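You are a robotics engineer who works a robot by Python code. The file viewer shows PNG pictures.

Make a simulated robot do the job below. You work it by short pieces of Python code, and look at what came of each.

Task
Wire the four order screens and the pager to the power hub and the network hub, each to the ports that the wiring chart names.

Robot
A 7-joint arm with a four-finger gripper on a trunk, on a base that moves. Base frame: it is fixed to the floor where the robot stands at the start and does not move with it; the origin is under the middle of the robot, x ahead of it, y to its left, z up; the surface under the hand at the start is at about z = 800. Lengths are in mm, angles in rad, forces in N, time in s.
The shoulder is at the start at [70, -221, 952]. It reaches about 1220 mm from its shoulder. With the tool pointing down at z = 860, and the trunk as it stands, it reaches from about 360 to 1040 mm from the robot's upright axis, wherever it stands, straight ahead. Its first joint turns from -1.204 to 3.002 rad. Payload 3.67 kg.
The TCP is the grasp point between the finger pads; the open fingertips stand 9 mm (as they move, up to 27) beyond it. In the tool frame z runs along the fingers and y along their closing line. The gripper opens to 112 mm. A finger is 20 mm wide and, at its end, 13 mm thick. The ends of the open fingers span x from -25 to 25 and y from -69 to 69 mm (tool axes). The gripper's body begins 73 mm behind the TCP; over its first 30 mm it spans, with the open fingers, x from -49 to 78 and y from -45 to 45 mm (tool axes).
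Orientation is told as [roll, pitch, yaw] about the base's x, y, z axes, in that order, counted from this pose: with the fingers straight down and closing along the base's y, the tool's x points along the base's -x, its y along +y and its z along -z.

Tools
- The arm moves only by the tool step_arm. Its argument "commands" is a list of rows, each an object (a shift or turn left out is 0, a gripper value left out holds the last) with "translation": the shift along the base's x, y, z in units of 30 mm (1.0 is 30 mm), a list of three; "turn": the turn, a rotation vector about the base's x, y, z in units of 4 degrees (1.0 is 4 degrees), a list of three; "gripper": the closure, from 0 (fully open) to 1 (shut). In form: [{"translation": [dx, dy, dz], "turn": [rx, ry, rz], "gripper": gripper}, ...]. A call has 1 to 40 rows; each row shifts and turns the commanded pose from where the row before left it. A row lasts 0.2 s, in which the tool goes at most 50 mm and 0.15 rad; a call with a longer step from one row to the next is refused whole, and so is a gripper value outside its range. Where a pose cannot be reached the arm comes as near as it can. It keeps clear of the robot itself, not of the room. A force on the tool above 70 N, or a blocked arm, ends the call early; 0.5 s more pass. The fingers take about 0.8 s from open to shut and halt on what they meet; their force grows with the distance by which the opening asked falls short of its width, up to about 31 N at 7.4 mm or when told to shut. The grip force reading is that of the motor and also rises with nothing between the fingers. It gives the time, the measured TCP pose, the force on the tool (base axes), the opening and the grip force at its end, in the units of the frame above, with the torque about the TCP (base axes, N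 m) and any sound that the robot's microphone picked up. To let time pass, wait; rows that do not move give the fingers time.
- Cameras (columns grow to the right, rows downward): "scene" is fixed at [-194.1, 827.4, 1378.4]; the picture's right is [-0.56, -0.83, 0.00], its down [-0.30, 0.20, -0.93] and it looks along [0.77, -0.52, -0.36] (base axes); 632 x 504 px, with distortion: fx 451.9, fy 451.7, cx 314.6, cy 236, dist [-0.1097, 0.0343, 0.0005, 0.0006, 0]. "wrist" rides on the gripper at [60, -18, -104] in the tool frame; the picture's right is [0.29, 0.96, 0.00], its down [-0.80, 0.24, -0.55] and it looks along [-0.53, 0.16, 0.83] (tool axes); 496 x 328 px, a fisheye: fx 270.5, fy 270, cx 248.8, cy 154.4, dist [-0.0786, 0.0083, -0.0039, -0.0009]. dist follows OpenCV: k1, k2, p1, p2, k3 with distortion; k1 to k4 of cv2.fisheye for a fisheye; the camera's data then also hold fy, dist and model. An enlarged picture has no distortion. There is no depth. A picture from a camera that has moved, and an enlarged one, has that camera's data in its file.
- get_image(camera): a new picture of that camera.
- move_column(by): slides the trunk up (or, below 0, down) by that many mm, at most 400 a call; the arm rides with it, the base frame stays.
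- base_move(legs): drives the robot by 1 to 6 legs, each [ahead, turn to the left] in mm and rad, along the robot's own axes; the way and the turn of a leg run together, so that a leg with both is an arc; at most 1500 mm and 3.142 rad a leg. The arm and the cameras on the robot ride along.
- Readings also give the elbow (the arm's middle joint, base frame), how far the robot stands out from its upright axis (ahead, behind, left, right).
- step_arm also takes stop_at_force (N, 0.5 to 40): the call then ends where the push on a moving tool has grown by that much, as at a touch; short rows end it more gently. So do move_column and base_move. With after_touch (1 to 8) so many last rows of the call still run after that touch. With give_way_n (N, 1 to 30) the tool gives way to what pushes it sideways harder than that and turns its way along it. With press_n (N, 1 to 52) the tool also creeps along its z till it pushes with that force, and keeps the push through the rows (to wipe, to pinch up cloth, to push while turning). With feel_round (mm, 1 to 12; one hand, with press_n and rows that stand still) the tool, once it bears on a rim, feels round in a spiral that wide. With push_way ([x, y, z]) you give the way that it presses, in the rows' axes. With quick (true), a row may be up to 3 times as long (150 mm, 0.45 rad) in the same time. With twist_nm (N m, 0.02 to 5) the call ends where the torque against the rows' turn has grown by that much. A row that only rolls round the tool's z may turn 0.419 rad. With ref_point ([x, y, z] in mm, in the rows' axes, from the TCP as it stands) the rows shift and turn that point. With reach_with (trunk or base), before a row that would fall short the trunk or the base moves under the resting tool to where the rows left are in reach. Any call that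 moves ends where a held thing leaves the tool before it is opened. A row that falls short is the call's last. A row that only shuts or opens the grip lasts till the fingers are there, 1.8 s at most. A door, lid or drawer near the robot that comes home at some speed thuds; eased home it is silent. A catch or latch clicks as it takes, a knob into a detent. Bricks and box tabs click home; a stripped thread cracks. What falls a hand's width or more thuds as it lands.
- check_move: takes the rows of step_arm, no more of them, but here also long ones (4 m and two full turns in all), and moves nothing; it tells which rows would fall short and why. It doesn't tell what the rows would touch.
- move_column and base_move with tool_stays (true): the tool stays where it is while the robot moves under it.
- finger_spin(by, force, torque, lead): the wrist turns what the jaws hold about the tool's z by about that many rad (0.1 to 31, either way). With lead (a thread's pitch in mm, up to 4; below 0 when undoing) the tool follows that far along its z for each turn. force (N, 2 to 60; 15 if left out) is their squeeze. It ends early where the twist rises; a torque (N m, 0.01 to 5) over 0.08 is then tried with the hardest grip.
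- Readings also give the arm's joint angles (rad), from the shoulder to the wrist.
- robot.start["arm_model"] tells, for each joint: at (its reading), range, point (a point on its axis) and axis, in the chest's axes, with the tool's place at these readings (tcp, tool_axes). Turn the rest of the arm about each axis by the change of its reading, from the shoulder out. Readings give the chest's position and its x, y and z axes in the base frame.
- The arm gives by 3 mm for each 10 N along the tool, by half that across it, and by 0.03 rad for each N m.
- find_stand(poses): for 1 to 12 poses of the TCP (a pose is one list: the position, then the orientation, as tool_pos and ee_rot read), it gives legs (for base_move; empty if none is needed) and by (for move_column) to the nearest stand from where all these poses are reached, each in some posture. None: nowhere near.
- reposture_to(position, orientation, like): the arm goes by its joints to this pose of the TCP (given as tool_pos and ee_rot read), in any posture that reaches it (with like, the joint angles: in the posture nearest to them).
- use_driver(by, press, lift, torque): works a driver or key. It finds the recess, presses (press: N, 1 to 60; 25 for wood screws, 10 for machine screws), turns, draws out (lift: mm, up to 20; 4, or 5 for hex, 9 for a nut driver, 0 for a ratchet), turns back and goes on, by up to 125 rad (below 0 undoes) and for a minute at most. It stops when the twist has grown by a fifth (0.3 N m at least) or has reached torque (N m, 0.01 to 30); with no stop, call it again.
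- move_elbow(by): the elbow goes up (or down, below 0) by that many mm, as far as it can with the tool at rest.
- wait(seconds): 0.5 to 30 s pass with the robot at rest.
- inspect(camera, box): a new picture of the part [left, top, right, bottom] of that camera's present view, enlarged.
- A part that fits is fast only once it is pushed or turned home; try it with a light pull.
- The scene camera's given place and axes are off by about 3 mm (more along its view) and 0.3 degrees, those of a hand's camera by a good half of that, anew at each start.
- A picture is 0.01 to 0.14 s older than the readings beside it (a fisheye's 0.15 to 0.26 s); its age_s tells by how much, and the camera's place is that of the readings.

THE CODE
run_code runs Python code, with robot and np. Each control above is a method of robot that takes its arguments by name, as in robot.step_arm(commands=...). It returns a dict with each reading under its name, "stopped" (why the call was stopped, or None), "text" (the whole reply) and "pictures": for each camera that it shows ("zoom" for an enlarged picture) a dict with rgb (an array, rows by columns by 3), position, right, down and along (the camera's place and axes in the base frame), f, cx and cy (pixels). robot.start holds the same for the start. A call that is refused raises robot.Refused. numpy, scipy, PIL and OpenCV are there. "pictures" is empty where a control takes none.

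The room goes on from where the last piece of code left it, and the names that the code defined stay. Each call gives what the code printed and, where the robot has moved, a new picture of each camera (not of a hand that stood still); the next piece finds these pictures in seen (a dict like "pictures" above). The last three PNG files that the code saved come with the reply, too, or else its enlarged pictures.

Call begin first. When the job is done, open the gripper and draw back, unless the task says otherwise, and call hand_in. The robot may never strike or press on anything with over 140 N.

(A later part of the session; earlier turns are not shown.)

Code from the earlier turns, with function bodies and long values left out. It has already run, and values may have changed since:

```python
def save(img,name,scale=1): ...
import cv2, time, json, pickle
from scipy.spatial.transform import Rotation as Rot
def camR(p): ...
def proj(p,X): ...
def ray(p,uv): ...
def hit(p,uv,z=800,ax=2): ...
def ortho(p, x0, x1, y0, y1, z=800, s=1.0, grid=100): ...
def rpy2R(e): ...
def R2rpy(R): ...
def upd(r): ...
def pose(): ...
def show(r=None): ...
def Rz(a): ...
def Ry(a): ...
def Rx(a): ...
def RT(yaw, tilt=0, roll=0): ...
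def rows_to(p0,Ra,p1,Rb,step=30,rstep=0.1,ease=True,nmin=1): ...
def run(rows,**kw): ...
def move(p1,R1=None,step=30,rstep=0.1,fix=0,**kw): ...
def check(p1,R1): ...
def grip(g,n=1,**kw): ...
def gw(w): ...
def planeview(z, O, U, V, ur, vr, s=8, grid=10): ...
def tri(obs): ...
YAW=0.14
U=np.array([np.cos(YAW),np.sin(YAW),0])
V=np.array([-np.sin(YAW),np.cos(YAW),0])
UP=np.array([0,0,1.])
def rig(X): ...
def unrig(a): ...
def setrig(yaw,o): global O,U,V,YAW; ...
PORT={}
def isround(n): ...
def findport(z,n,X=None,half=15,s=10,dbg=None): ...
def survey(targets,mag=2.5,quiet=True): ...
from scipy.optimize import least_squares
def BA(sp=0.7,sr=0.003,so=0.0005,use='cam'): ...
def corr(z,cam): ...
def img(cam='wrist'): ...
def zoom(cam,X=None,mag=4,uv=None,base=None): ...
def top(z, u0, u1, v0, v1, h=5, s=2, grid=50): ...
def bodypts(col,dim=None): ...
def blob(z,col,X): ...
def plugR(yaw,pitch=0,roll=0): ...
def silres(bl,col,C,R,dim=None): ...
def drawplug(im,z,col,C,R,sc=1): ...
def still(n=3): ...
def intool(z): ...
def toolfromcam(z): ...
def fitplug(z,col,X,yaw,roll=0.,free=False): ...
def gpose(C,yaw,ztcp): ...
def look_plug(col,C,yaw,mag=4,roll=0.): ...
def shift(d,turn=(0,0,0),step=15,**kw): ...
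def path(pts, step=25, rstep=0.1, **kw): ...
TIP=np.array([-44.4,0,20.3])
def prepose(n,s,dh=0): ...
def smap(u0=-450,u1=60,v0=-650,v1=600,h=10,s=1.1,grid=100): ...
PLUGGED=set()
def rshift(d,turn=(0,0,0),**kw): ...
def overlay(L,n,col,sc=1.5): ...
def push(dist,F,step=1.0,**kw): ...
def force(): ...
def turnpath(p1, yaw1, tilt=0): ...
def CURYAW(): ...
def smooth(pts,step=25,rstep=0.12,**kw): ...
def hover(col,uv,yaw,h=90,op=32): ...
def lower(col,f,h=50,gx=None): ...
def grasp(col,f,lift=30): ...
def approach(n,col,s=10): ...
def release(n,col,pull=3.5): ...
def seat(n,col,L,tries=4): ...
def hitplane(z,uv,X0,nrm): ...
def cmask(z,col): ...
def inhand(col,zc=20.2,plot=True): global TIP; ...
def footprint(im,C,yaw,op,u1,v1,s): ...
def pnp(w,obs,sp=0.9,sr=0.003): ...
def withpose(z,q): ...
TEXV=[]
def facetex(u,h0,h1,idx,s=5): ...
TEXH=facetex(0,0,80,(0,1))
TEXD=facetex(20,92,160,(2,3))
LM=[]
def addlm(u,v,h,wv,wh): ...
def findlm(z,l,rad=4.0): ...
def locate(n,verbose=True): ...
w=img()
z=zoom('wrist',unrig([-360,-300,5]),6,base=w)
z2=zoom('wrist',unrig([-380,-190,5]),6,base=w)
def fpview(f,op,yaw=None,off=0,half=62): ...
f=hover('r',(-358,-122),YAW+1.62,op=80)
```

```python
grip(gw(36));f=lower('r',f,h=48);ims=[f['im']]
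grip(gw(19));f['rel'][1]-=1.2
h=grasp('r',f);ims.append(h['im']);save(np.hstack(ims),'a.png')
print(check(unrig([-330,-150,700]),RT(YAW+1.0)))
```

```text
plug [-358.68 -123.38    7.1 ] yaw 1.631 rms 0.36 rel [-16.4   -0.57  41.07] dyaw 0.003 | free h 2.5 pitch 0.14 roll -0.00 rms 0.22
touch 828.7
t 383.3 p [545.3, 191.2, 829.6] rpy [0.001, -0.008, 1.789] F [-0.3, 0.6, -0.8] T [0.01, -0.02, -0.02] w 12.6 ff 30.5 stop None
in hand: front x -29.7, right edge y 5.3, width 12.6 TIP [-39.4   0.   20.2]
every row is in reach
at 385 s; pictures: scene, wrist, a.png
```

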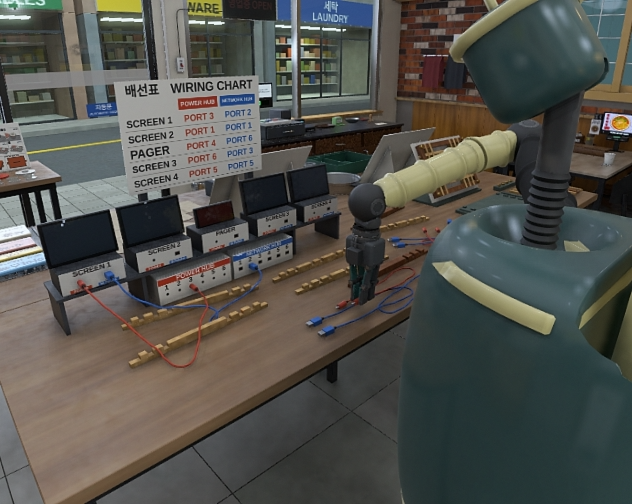

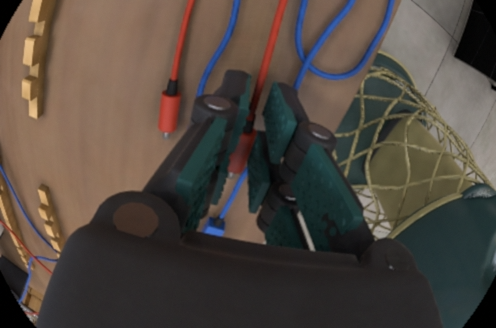

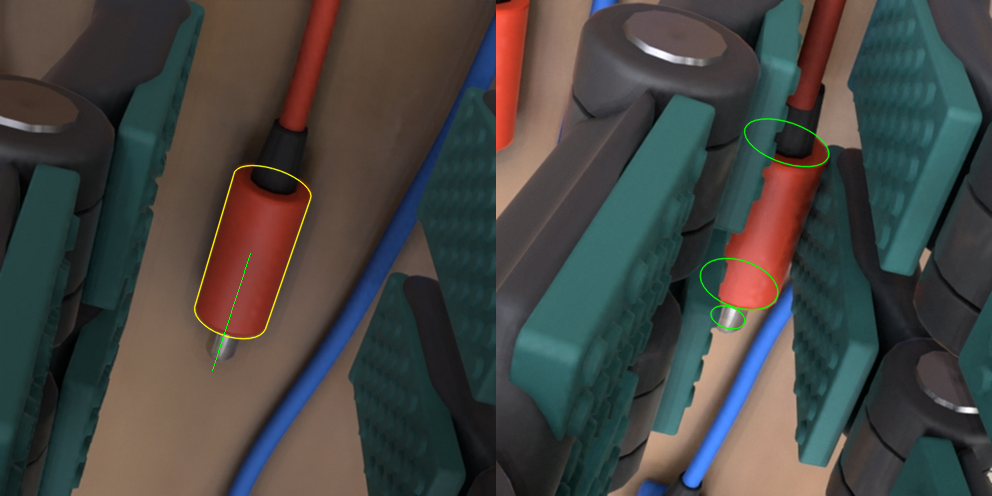

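```python
def sideview():
    p,R=pose();z=zoom('scene',p+R@[-15,0,15],8)
    return planeview(z,p,R[:,0],R[:,2],(-55,40),(-10,40),6,5)
smooth([(unrig([-335,-200,330]),RT(YAW+1.3))],step=20)
A=sideview();z=zoom('scene',unrig([-330,-200,120]),2.5);save(A,'a.png');save(z['rgb'],'b.png')
```

```text
at 389 s; pictures: scene, wrist, a.png, b.png
```

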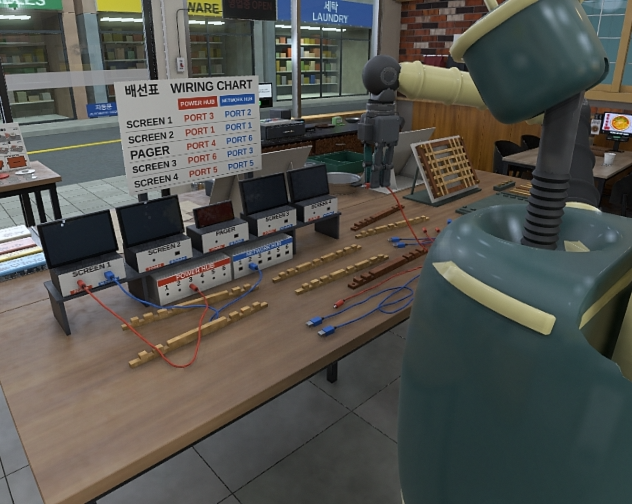

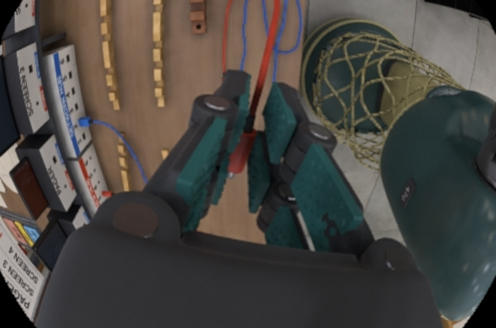

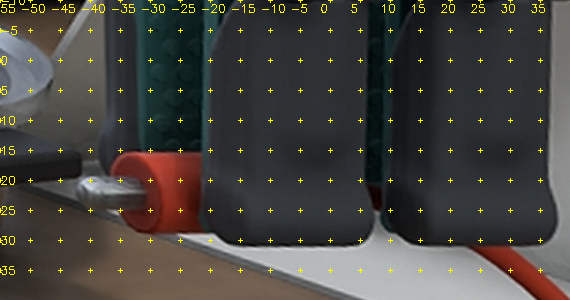

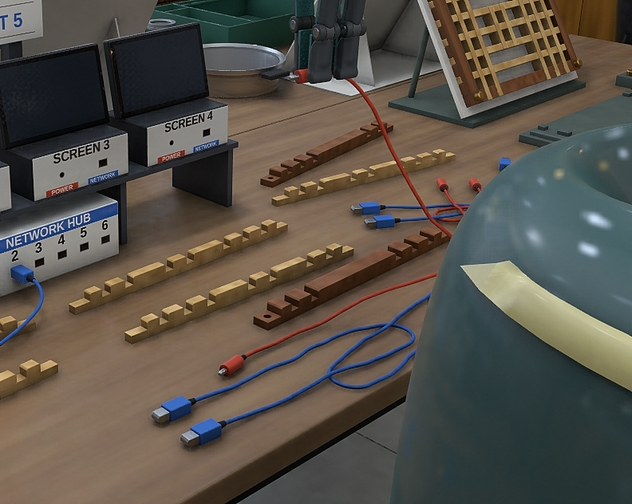

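```python
h=inhand('r',21.5)
smooth([(unrig([-310,-120,560]),RT(YAW+0.6)),(unrig([-300,-90,720]),RT(YAW+0.3))],step=18)
upd(robot.wait(seconds=2))
z=zoom('scene',unrig([-320,-100,100]),3);save(z['rgb'],'b.png');show()
```

```text
in hand: front x -30.7, right edge y 5.4, width 13.2 TIP [-40.41   0.    21.5 ]
t 397.2 p [589.7, 250.6, 1519.0] rpy [-0.002, 0.003, 0.455] F [-0.7, 0.0, -0.5] T [0.01, 0.0, 0.03] w 13.2 ff 30.5 stop None
at 397 s; pictures: scene, wrist, b.png
```

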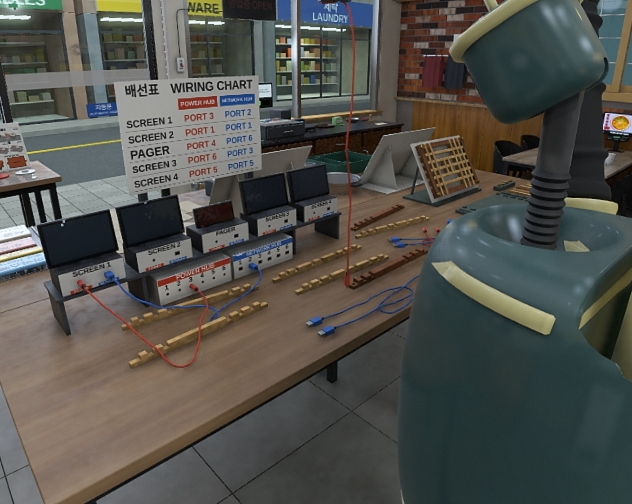

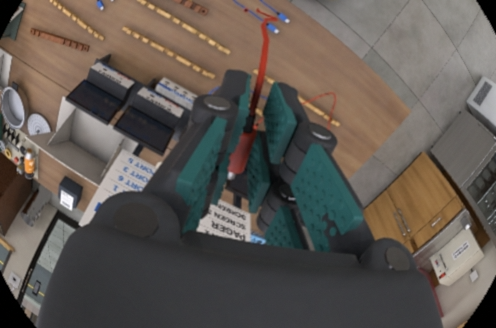

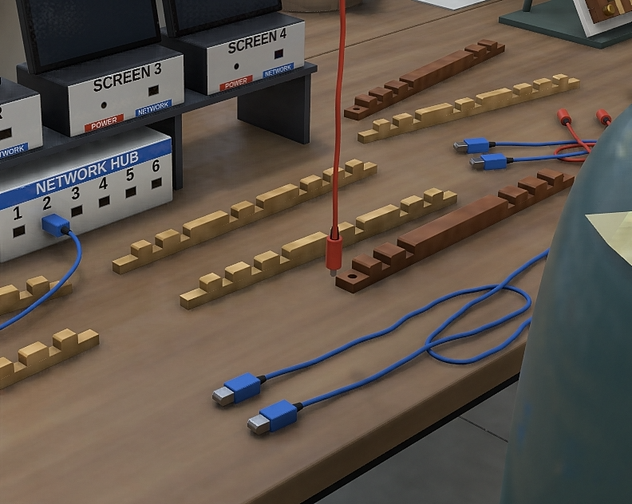

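```python
zs=z
p,R=pose();zw=zoom('wrist',unrig([-350,-105,70]),6);save(zw['rgb'],'a.png')
d=ray(zs,(334,277))[0];o=zs['position']
for t in np.arange(950,1250,40): print(rig(o+d*t),proj(zw,o+d*t)[0])
print(rig(p))
```

```text
[-417.03  -19.05  141.82] [482.35  39.11]
[-392.97  -45.17  123.41] [401.81  51.4 ]
[-368.91  -71.28  105.  ] [326.05  62.97]
[-344.84  -97.39   86.59] [254.67  73.86]
[-320.78 -123.51   68.17] [187.3   84.15]
[-296.72 -149.62   49.76] [123.6   93.87]
[-272.65 -175.74   31.35] [ 63.29 103.08]
[-248.59 -201.85   12.93] [  6.1  111.81]
[-302.38  -92.35  719.  ]
at 400 s; pictures: a.png
```

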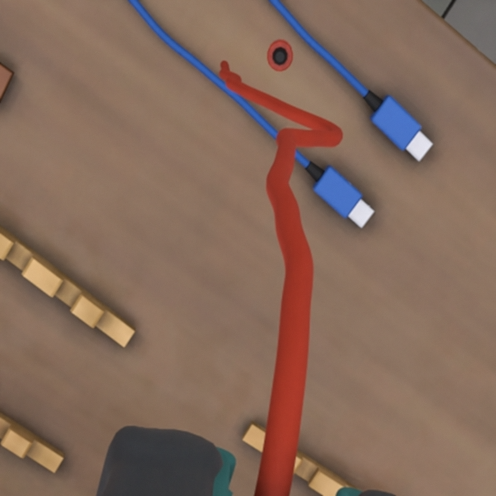

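```python
def rows_curve(pts,step=15,rstep=0.1):
    # constant-speed run through rig points (u,v,h,yaw), eased at both ends
    p0,Ra=pose();P=np.array([np.r_[rig(p0),CURYAW()]]+[list(q) for q in pts],float)
    seg=np.maximum(np.linalg.norm(np.diff(P[:,:3],axis=0),axis=1)/step,np.abs(np.diff(P[:,3]))/rstep);S=np.r_[0,np.cumsum(seg)]
    n=int(np.ceil(S[-1]));wt=np.r_[np.linspace(0,1,6)[1:-1],np.ones(max(n-3,1)),np.linspace(1,0,6)[1:-1]];s=np.cumsum(wt)/wt.sum()*S[-1]
    Q=np.stack([np.interp(s,S,P[:,i]) for i in range(4)],1);rows=[]
    for q in Q:
        p1=unrig(q[:3]);R1=RT(q[3]);w=Rot.from_matrix(R1@Ra.T).as_rotvec()
        rows.append(dict(translation=[float(x) for x in (p1-p0)/30],turn=[float(x) for x in w/np.radians(4)]));p0,Ra=p1,R1
    return rows,p0,Ra
def curve(pts,step=20,rstep=0.1,chk=True,**kw):
    rows,p1,R1=rows_curve(pts,step,rstep)
    if chk:
        k=int(np.ceil(len(rows)/38));rr=[dict(translation=list(np.sum([r['translation'] for r in rows[i:i+k]],0)),turn=list(np.sum([r['turn'] for r in rows[i:i+k]],0))) for i in range(0,len(rows),k)]
        t=robot.check_move(commands=rr)['text']
        if 'every row' not in t: print('CHECK:',t[:400]);raise RuntimeError('out of reach')
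    for i in range(0,len(rows),40):
        r=upd(robot.step_arm(commands=rows[i:i+40],**kw))
        if r['stopped'] or 'out of reach' in r['text']: print('STOP',r['stopped'],[l for l in r['text'].split('\n') if 'reach' in l]);raise RuntimeError('stopped')
        if 'heard' in r: print('heard',r['heard'])
    e=np.linalg.norm(pose()[0]-p1)
    if e>8: print('OFF TARGET',pose()[0]-p1)
    return r
curve([(-272,100,700,YAW)],step=15);upd(robot.wait(seconds=1))
curve([(-272,100,630,YAW),(-268,130,595,YAW),(-240,290,400,YAW)],step=16)
save(smap(-450,20,-150,500,10,1.3,50),'a.png')
```

```text
at 414 s; pictures: scene, wrist, a.png
```

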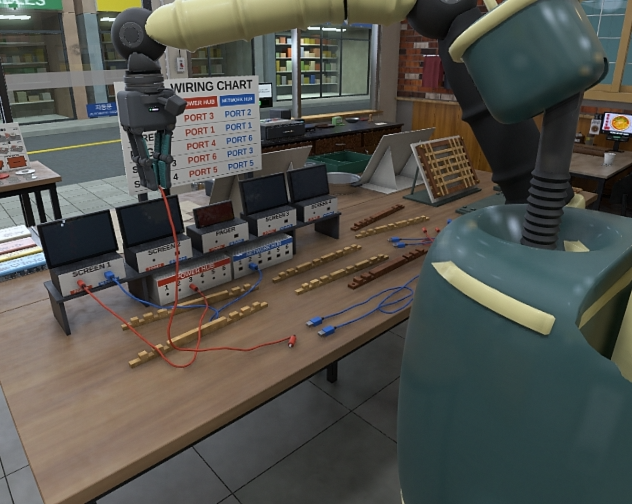

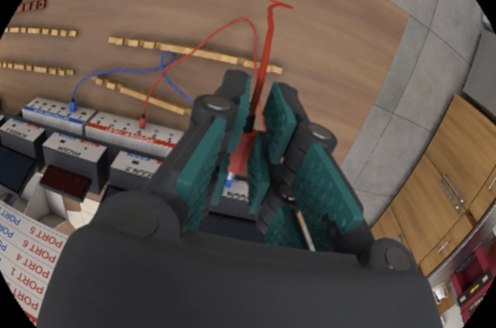

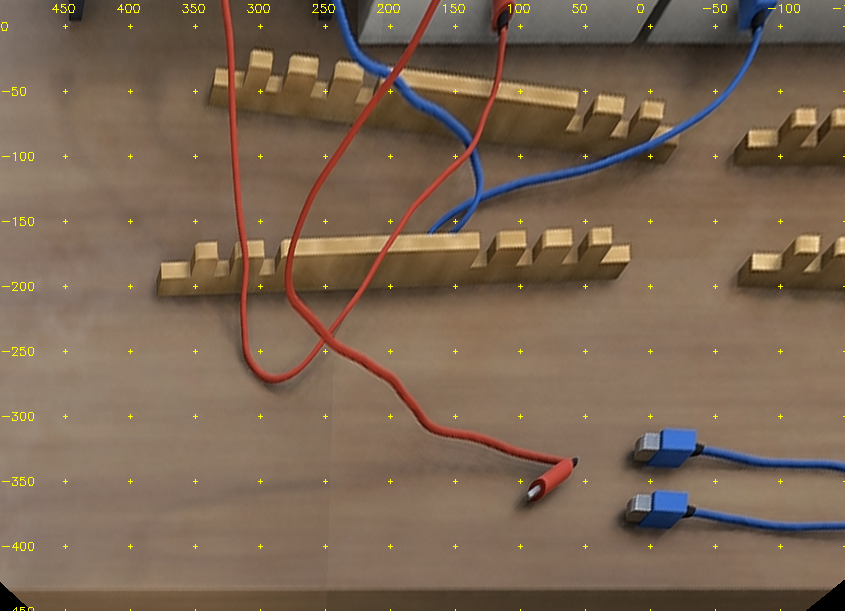

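```python
curve([(-150,240,490,YAW)],step=14)
A=smap(-450,-150,-50,350,8,1.3,50)
curve([(-100,215,500,YAW)],step=12)
save(np.hstack([A,smap(-450,-150,-50,350,8,1.3,50)]),'a.png')
```

```text
at 420 s; pictures: scene, wrist, a.png
```

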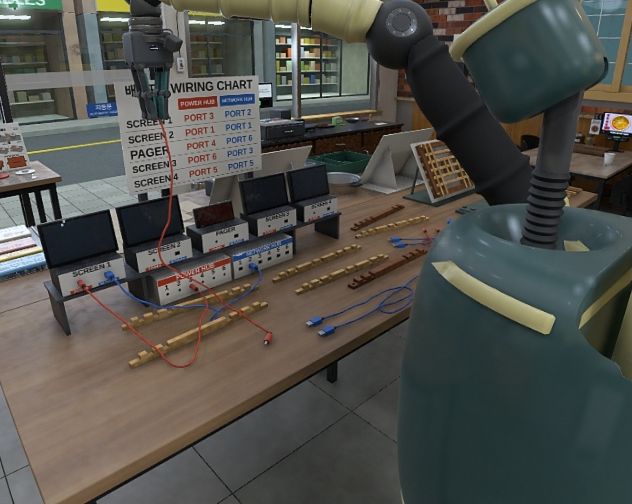

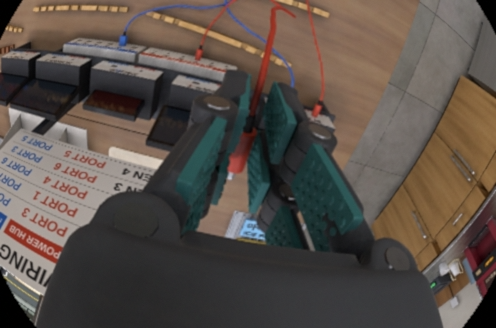

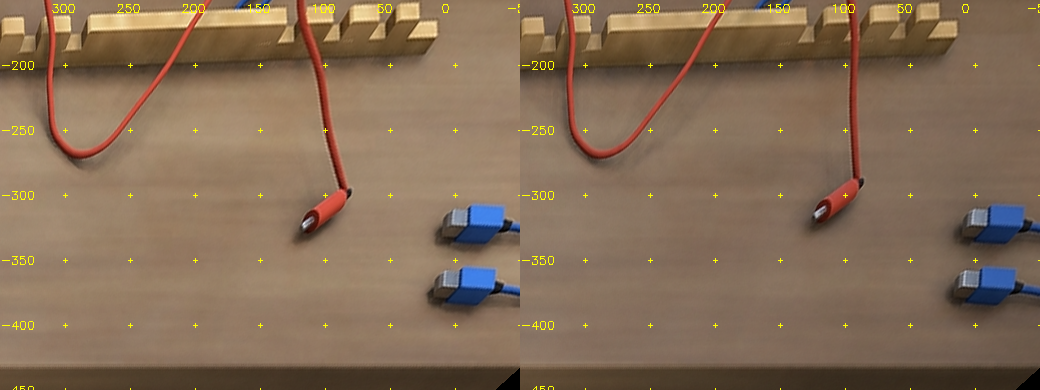

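```python
TIP[1]=0.25
a=rig(prepose('P1',30,90))
curve([(a[0]-10,a[1],300,YAW),(*a,YAW)],step=18)
z=zoom('scene',PORT['P1']-60*U+30*UP,4);save(z['rgb'],'a.png')
```

```text
at 426 s; pictures: scene, wrist, a.png
```

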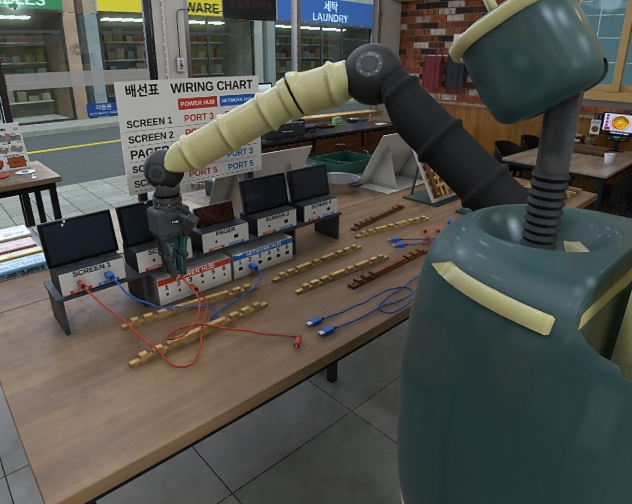

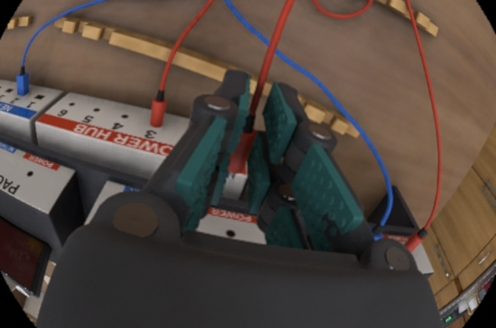

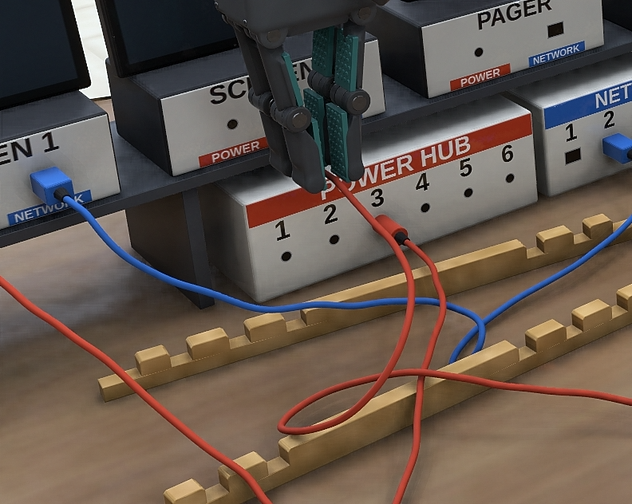

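```python
def plug_in(n,col):
    L=approach(n,col,4);ims=[overlay(L,n,col,1)]
    L,ok=seat(n,col,L);ims.append(overlay(L,n,col,1))
    if ok:
        ok=release(n,col);ims.append(zoom('scene',PORT[n],8)['rgb'][4:500,68:564])
    save(np.hstack(ims),'a.png');print(n,'DONE' if ok else 'FAILED');return L,ok
move(prepose('P1',14,40),RT(YAW),step=15)
r=move(prepose('P1',12,4),RT(YAW),step=5,stop_at_force=4)
if not r['stopped']: L,ok=plug_in('P1','r')
```

```text
tip-port [-11.28   2.24   2.86] rot [ 0. -5. -2.] holes 4 marks 9 res 1.3 dcam [-1.84 -0.    0.59]
tip-port [-3.49 -0.49 -0.22] rot [-1. -6. -2.] holes 4 marks 9 res 1.4 dcam [-0.97 -0.51  1.02]
push: rig [-37.05 194.93  50.  ] F [-6.43  1.61  1.1 ] |  | []
tip-port [ 3.74 -0.14  0.85] rot [0. 0. 1.] holes 4 marks 10 res 1.5 dcam [-1.24  0.08 -0.49]
push: rig [-30.56 196.34  50.7 ] F [-21.13  -1.15   1.8 ] |  | ['heard: snap']
tip-port [ 9.46 -0.08  0.82] rot [-4.  6. -2.] holes 4 marks 10 res 1.5 dcam [-0.19  0.53  0.8 ]
pull test F [6.84 2.98 3.1 ] depth before/after 9.5 9.5
P1 DONE
at 450 s; pictures: scene, wrist, a.png
```

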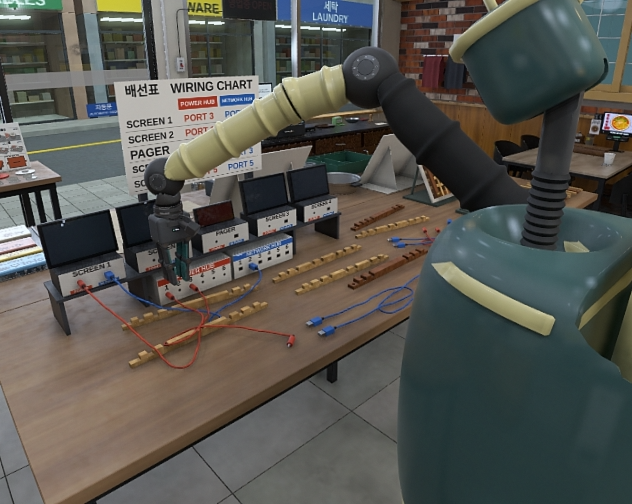

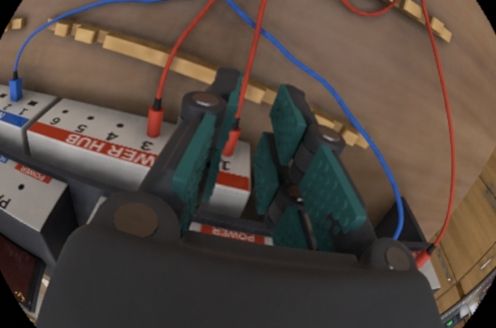

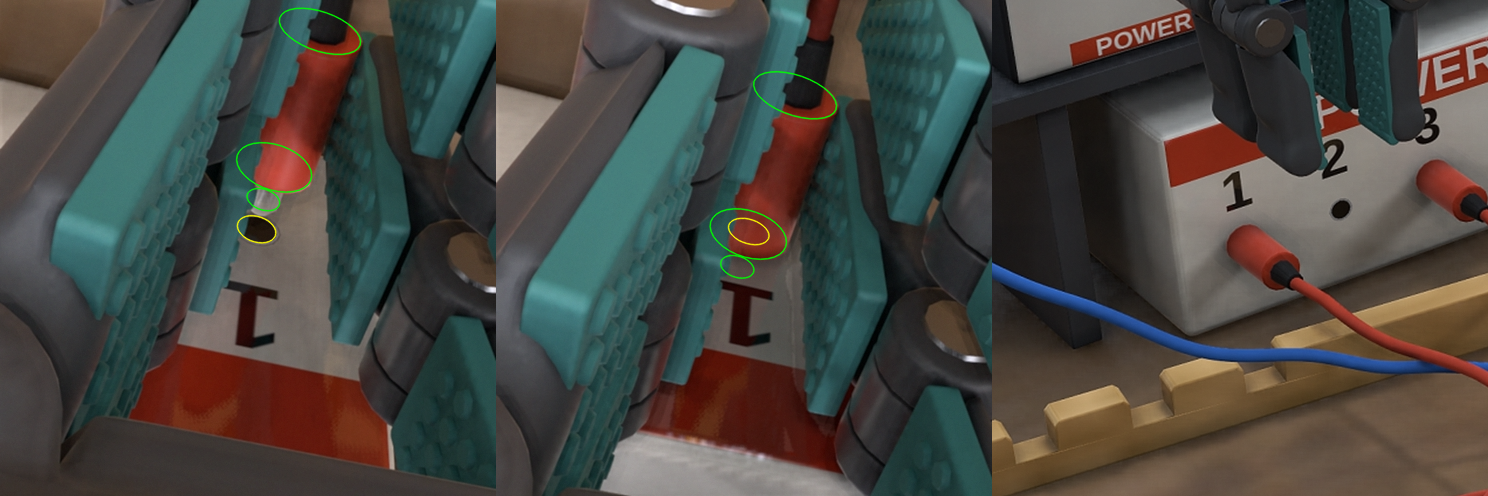

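```python
smooth([(unrig([-150,170,200]),None)])
f=hover('r',(-342,72),YAW+2.3,h=100,op=80);save(np.hstack([f['im'],fpview(f,30)]),'a.png')
```

```text
plug [-344.62   75.65    7.1 ] yaw 2.211 rms 0.19 rel [-22.61  -2.    91.34] dyaw -0.086 | free h 5.4 pitch 0.04 roll 0.00 rms 0.15
at 460 s; pictures: scene, wrist, a.png
```

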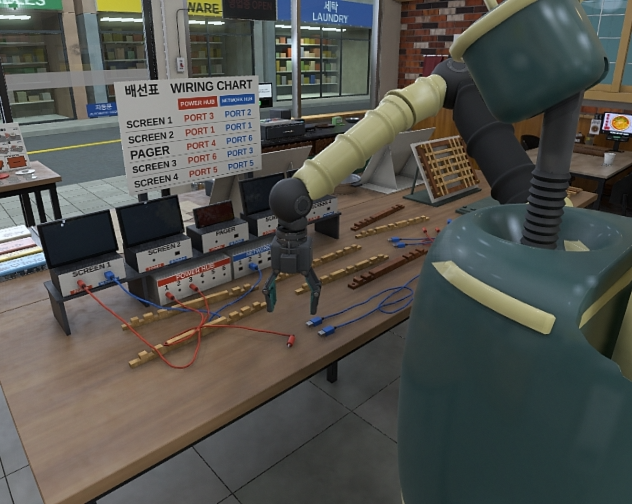

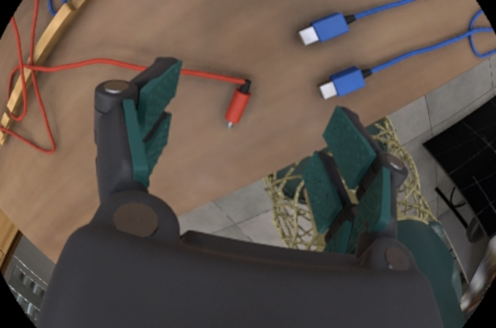

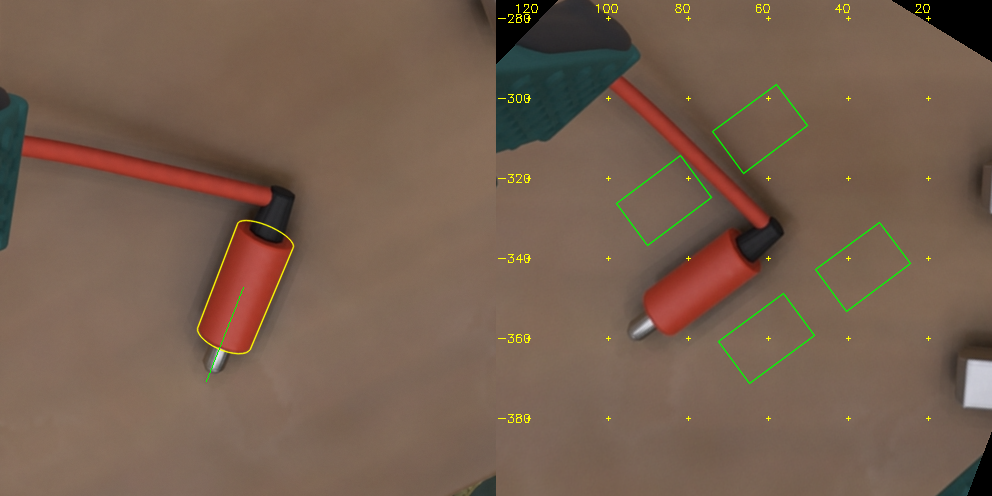

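```python
grip(gw(36));f=lower('r',f,h=50);ims=[f['im']]
grip(gw(24));f['dyaw']+=0.07;f['rel'][0]+=0.8
h=grasp('r',f,lift=60);ims.append(h['im'] if h else ims[0]);ims.append(zoom('scene',pose()[0]-[0,0,30],8)['rgb'][4:500,68:564]);save(np.hstack(ims),'a.png')
```

```text
plug [-345.82   77.05    7.1 ] yaw 2.211 rms 0.40 rel [-19.08  -0.44  44.12] dyaw -0.003 | free h 1.5 pitch 0.16 roll -0.00 rms 0.23
touch 827.8
t 467.4 p [538.1, 398.4, 827.6] rpy [0.003, -0.004, 2.433] F [0.5, -0.3, 0.0] T [-0.03, 0.0, 0.04] w 13.5 ff 31.0 stop None
in hand: front x -30.8, right edge y 5.5, width 13.5 TIP [-40.54   0.    20.2 ]
at 469 s; pictures: scene, wrist, a.png
```

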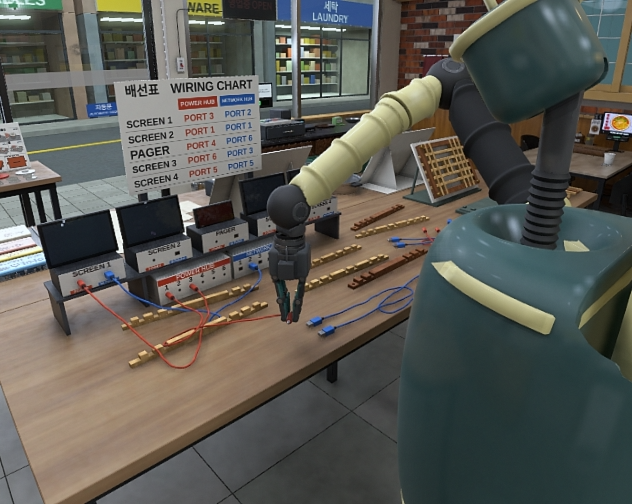

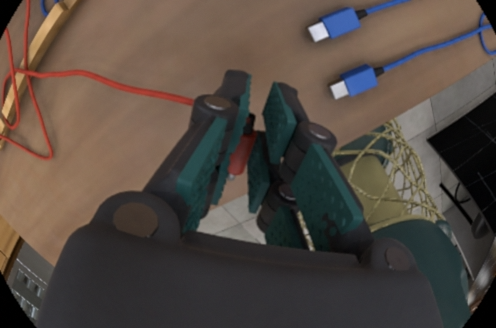

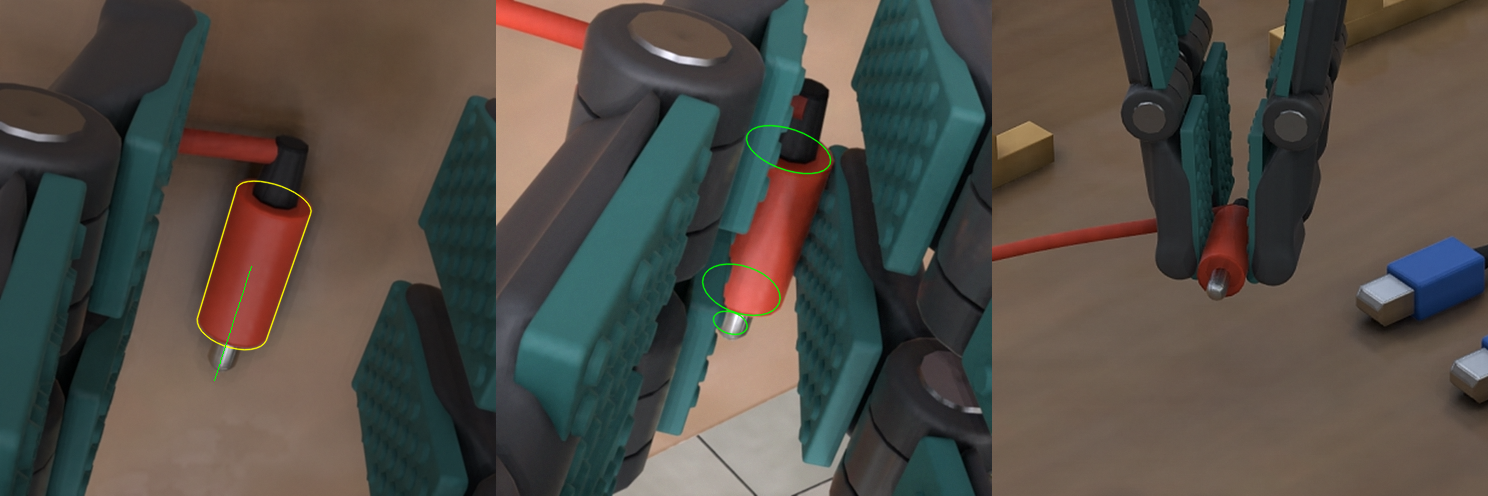

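```python
y0=CURYAW();print(y0)
curve([(-290,130,250,y0),(-240,180,440,y0-0.5),(-200,205,470,YAW)],step=20,rstep=0.12)
A=zoom('scene',unrig([-130,200,200]),2)['rgb'];h=inhand('r',20.6);TIP[1]=0.25
a=rig(prepose('S2p',50,30))
curve([(a[0]-30,a[1],300,YAW),(*a,YAW)],step=18)
B=zoom('scene',unrig([-100,200,80]),3)['rgb'];save(np.hstack([A,B]),'b.png')
```

```text
2.433012000003999
in hand: front x -31.2, right edge y 5.9, width 13.5 TIP [-40.9   0.   20.6]
at 483 s; pictures: scene, wrist, b.png
```

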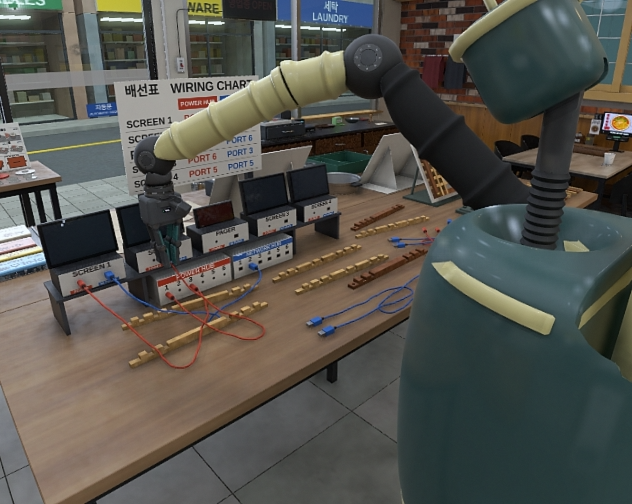

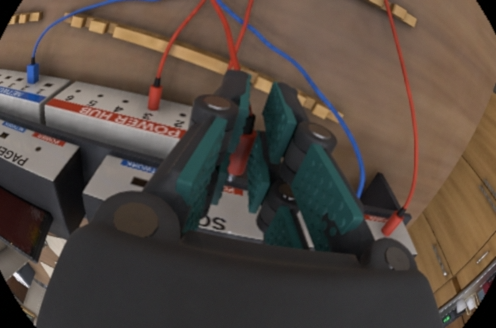

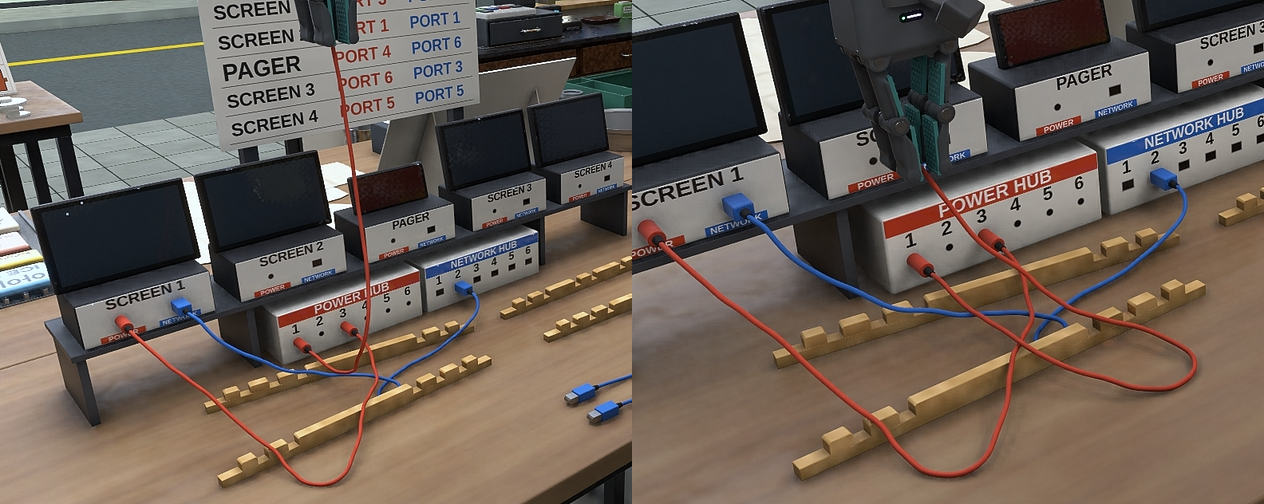

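```python
move(prepose('S2p',16,0),RT(YAW),step=12)
L,ok=plug_in('S2p','r')
```

```text
tip-port [-17.02   0.95  -0.1 ] rot [-4. -5.  0.] holes 8 marks 21 res 1.7 dcam [-1.78  0.89 -0.74]
tip-port [-2.56  0.95 -0.11] rot [ 1.  2. -0.] holes 7 marks 20 res 2.0 dcam [-0.78 -0.18  0.92]
tip-port [-4.29  1.54 -1.45] rot [ 1.  2. -0.] holes 7 marks 20 res 1.9 dcam [ 0.8   0.59 -1.05]
tip-port [-4.52  0.28 -0.48] rot [ 1.  3. -0.] holes 7 marks 20 res 1.7 dcam [-1.05  2.14 -0.19]
push: rig [-17.83 209.13 141.4 ] F [0.09 2.52 0.  ] | stopped in row 9: the force on the tool changed by | []
tip-port [ 1.42 -0.18  0.06] rot [3. 1. 3.] holes 7 marks 21 res 2.4 dcam [-0.18 -0.06  1.55]
push: rig [-15.62 209.7  142.1 ] F [-5.89  3.75  1.7 ] |  | []
tip-port [ 3.19 -0.18  0.04] rot [3. 5. 6.] holes 7 marks 21 res 2.2 dcam [-1.03 -0.02  0.49]
push: rig [ -9.2  210.62 141.9 ] F [-22.53   0.28   0.9 ] |  | ['heard: snap']
tip-port [ 9.81 -0.06  0.01] rot [-1. 13.  1.] holes 7 marks 20 res 2.3 dcam [-1.12  0.84  0.28]
pull test F [ 3.57  4.71 -0.7 ] depth before/after 9.8 9.7
S2p DONE
at 507 s; pictures: scene, wrist, a.png
```

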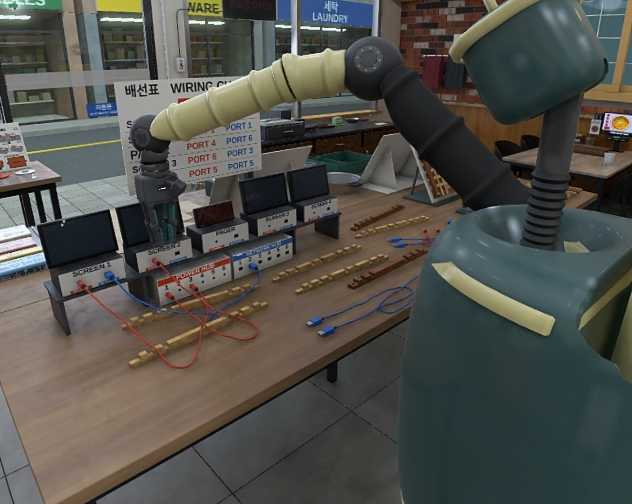

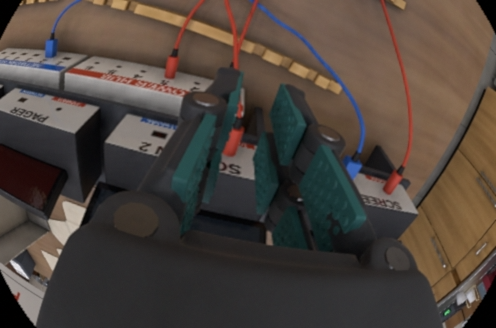

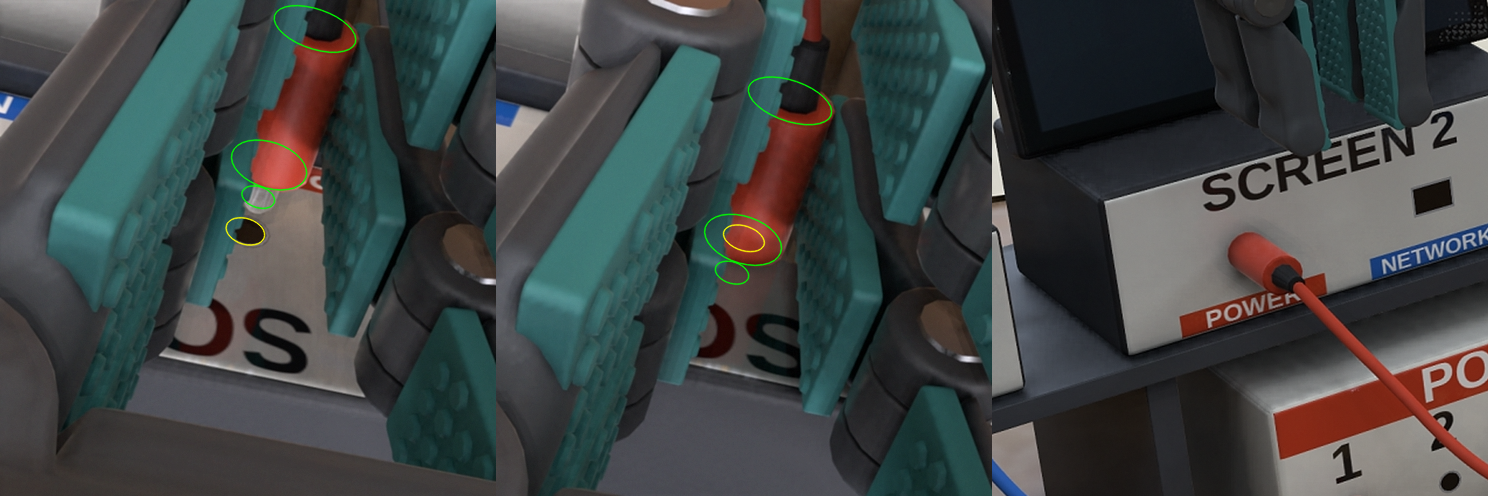

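```python
curve([(-250,0,240,YAW)],step=35)
f=hover('b',(-328,-480),YAW-1.48,h=100,op=60);save(np.hstack([f['im'],fpview(f,30)]),'a.png')
```

```text
plug [-329.47 -475.77    7.1 ] yaw -1.439 rms 0.26 rel [-15.57  -0.04  92.82] dyaw 0.044 | free h 3.7 pitch -0.04 roll -0.03 rms 0.12
at 517 s; pictures: scene, wrist, a.png
```

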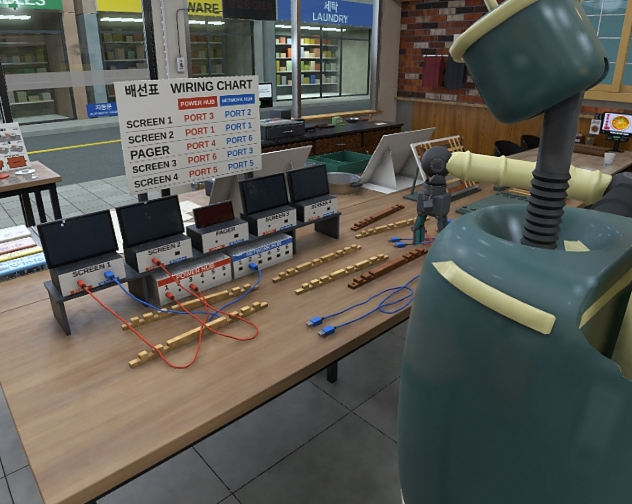

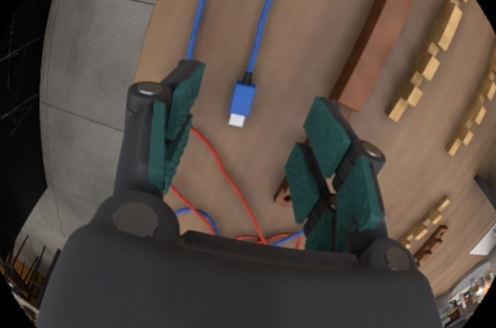

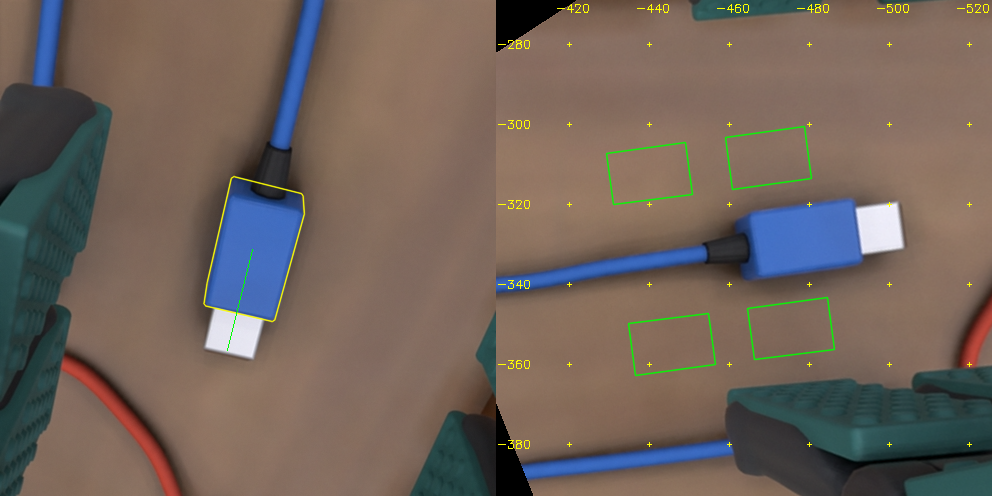

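```python
grip(gw(32));f=lower('b',f,h=50);ims=[f['im']]
h=grasp('b',f);ims.append(h['im']);save(np.hstack(ims),'a.png')
y0=CURYAW()
curve([(-335,-330,200,y0),(-340,-230,330,y0+0.3)],step=18)
upd(robot.move_column(by=-70,tool_stays=True));show()
save(zoom('scene',unrig([-350,-220,80]),3)['rgb'],'b.png')
```

```text
plug [-328.86 -476.4     7.1 ] yaw -1.431 rms 0.24 rel [-19.69  -1.08  43.39] dyaw 0.004 | free h 4.6 pitch 0.04 roll -0.02 rms 0.13
touch 825.3
t 524.8 p [617.6, -119.9, 825.3] rpy [-0.002, 0.002, -1.28] F [-1.0, 0.4, 0.0] T [0.01, 0.0, -0.01] w 15.9 ff 30.8 stop None
in hand: front x -29.3, right edge y 8.3, width 15.9 TIP [-42.76   0.    20.2 ]
t 533.3 p [573.9, 109.6, 1131.3] rpy [0.002, -0.003, -0.978] F [-0.7, 0.5, -0.9] T [0.03, 0.0, -0.01] w 15.9 ff 31.0 stop None
at 533 s; pictures: scene, wrist, a.png, b.png
```

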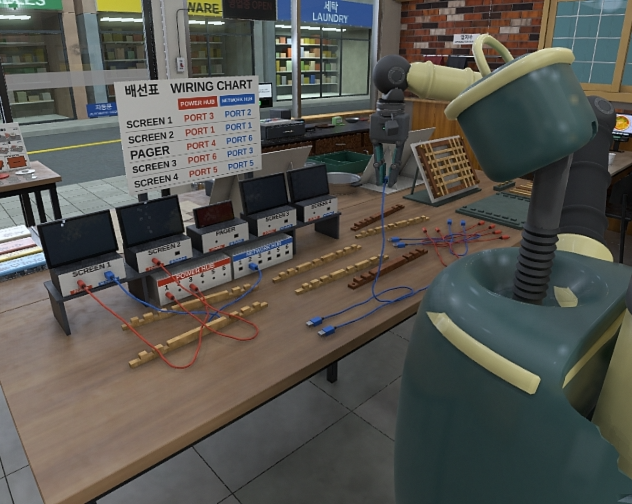

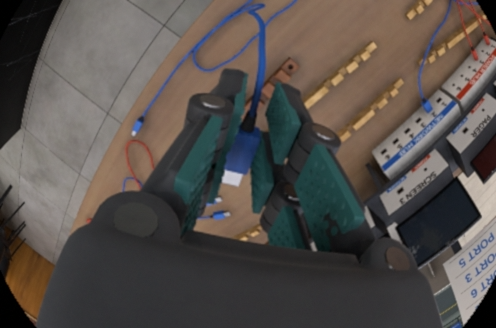

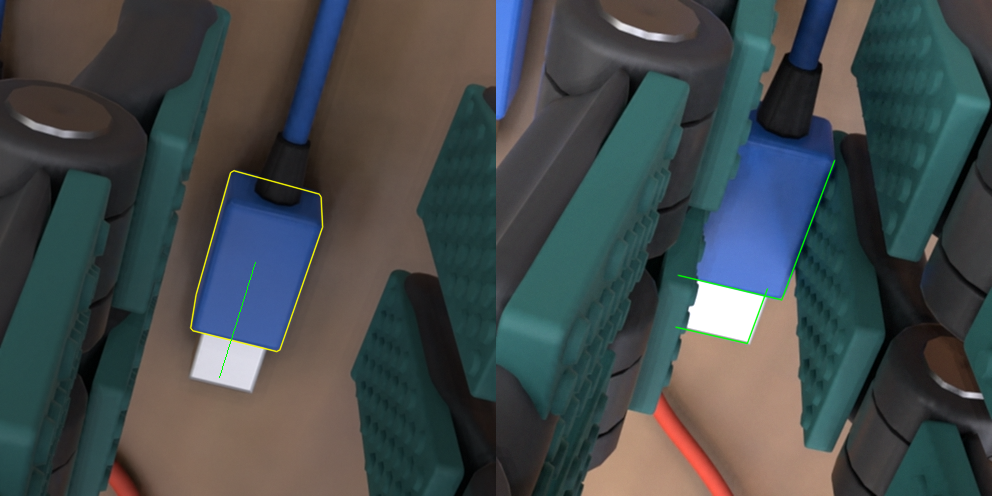

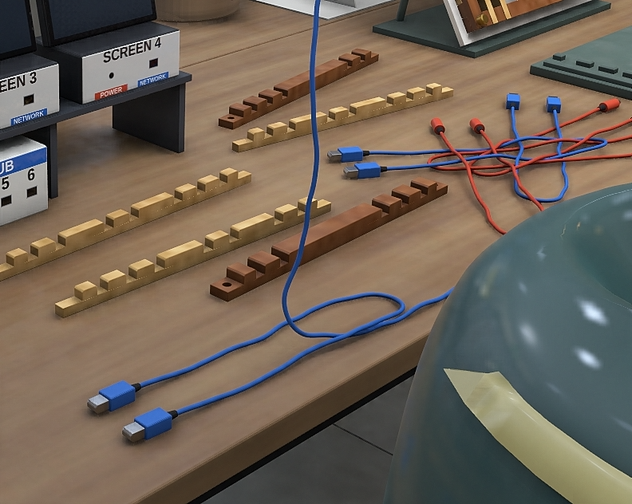

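```python
curve([(-335,-200,500,YAW-0.5)],step=15)
A=zoom('scene',unrig([-350,-220,80]),3)['rgb']
curve([(-325,-200,600,YAW-0.2)],step=15)
save(np.hstack([A,zoom('scene',unrig([-350,-220,80]),3)['rgb']]),'b.png')
```

```text
at 540 s; pictures: scene, wrist, b.png
```

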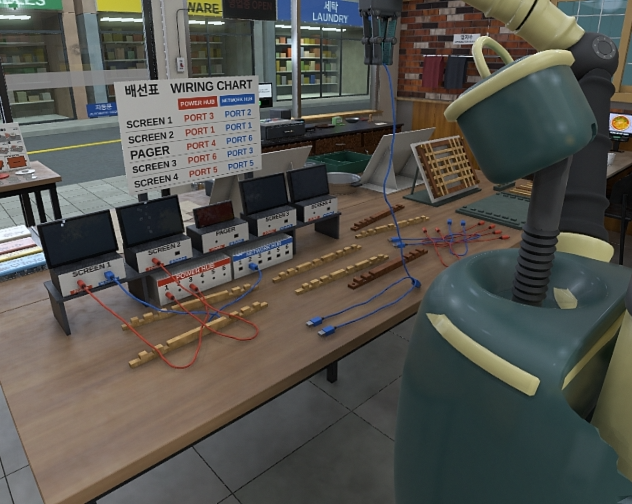

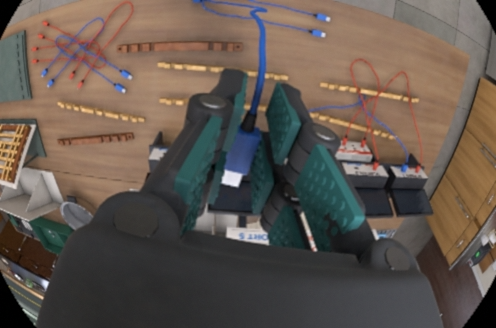

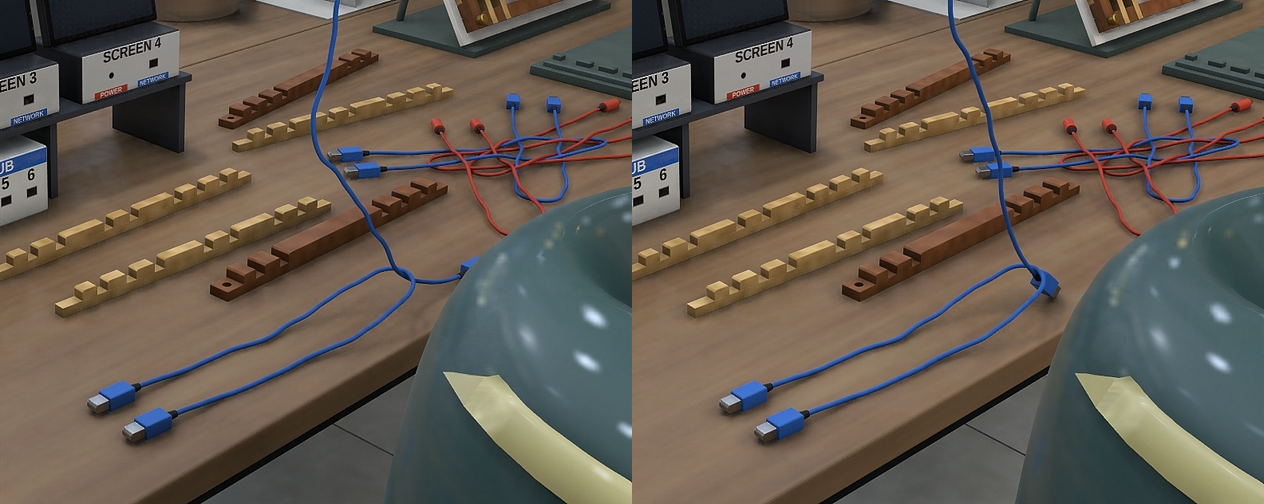

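```python
curve([(-320,-130,640,YAW)],step=12)
A=zoom('scene',unrig([-350,-220,80]),4)['rgb']
curve([(-315,-130,700,YAW)],step=12)
save(np.hstack([A,zoom('scene',unrig([-350,-200,80]),4)['rgb']]),'b.png')
```

```text
CHECK: would fall short: row 5, 7, 11 (row 5: joint 1, 6 at its end (1 is at the shoulder); short by 10.0 mm and 0.017 rad; the last pose is in reach with the trunk moved by 50.0 mm; with reach_with the robot looks for a place from which the rows are in reach)
Traceback (most recent call last):
  File "code69", line 3, in <module>
    curve([(-315,-130,700,YAW)],step=12)
    ~~~~~^^^^^^^^^^^^^^^^^^^^^^^^^^^^^^^
  File "code58", line 16, in curve
    if 'every row' not in t: print('CHECK:',t[:400]);raise RuntimeError('out of reach')
                                                     ^^^^^^^^^^^^^^^^^^^^^^^^^^^^^^^^^^
RuntimeError: out of reach
at 544 s; pictures: scene, wrist, 858_zoom.png
```

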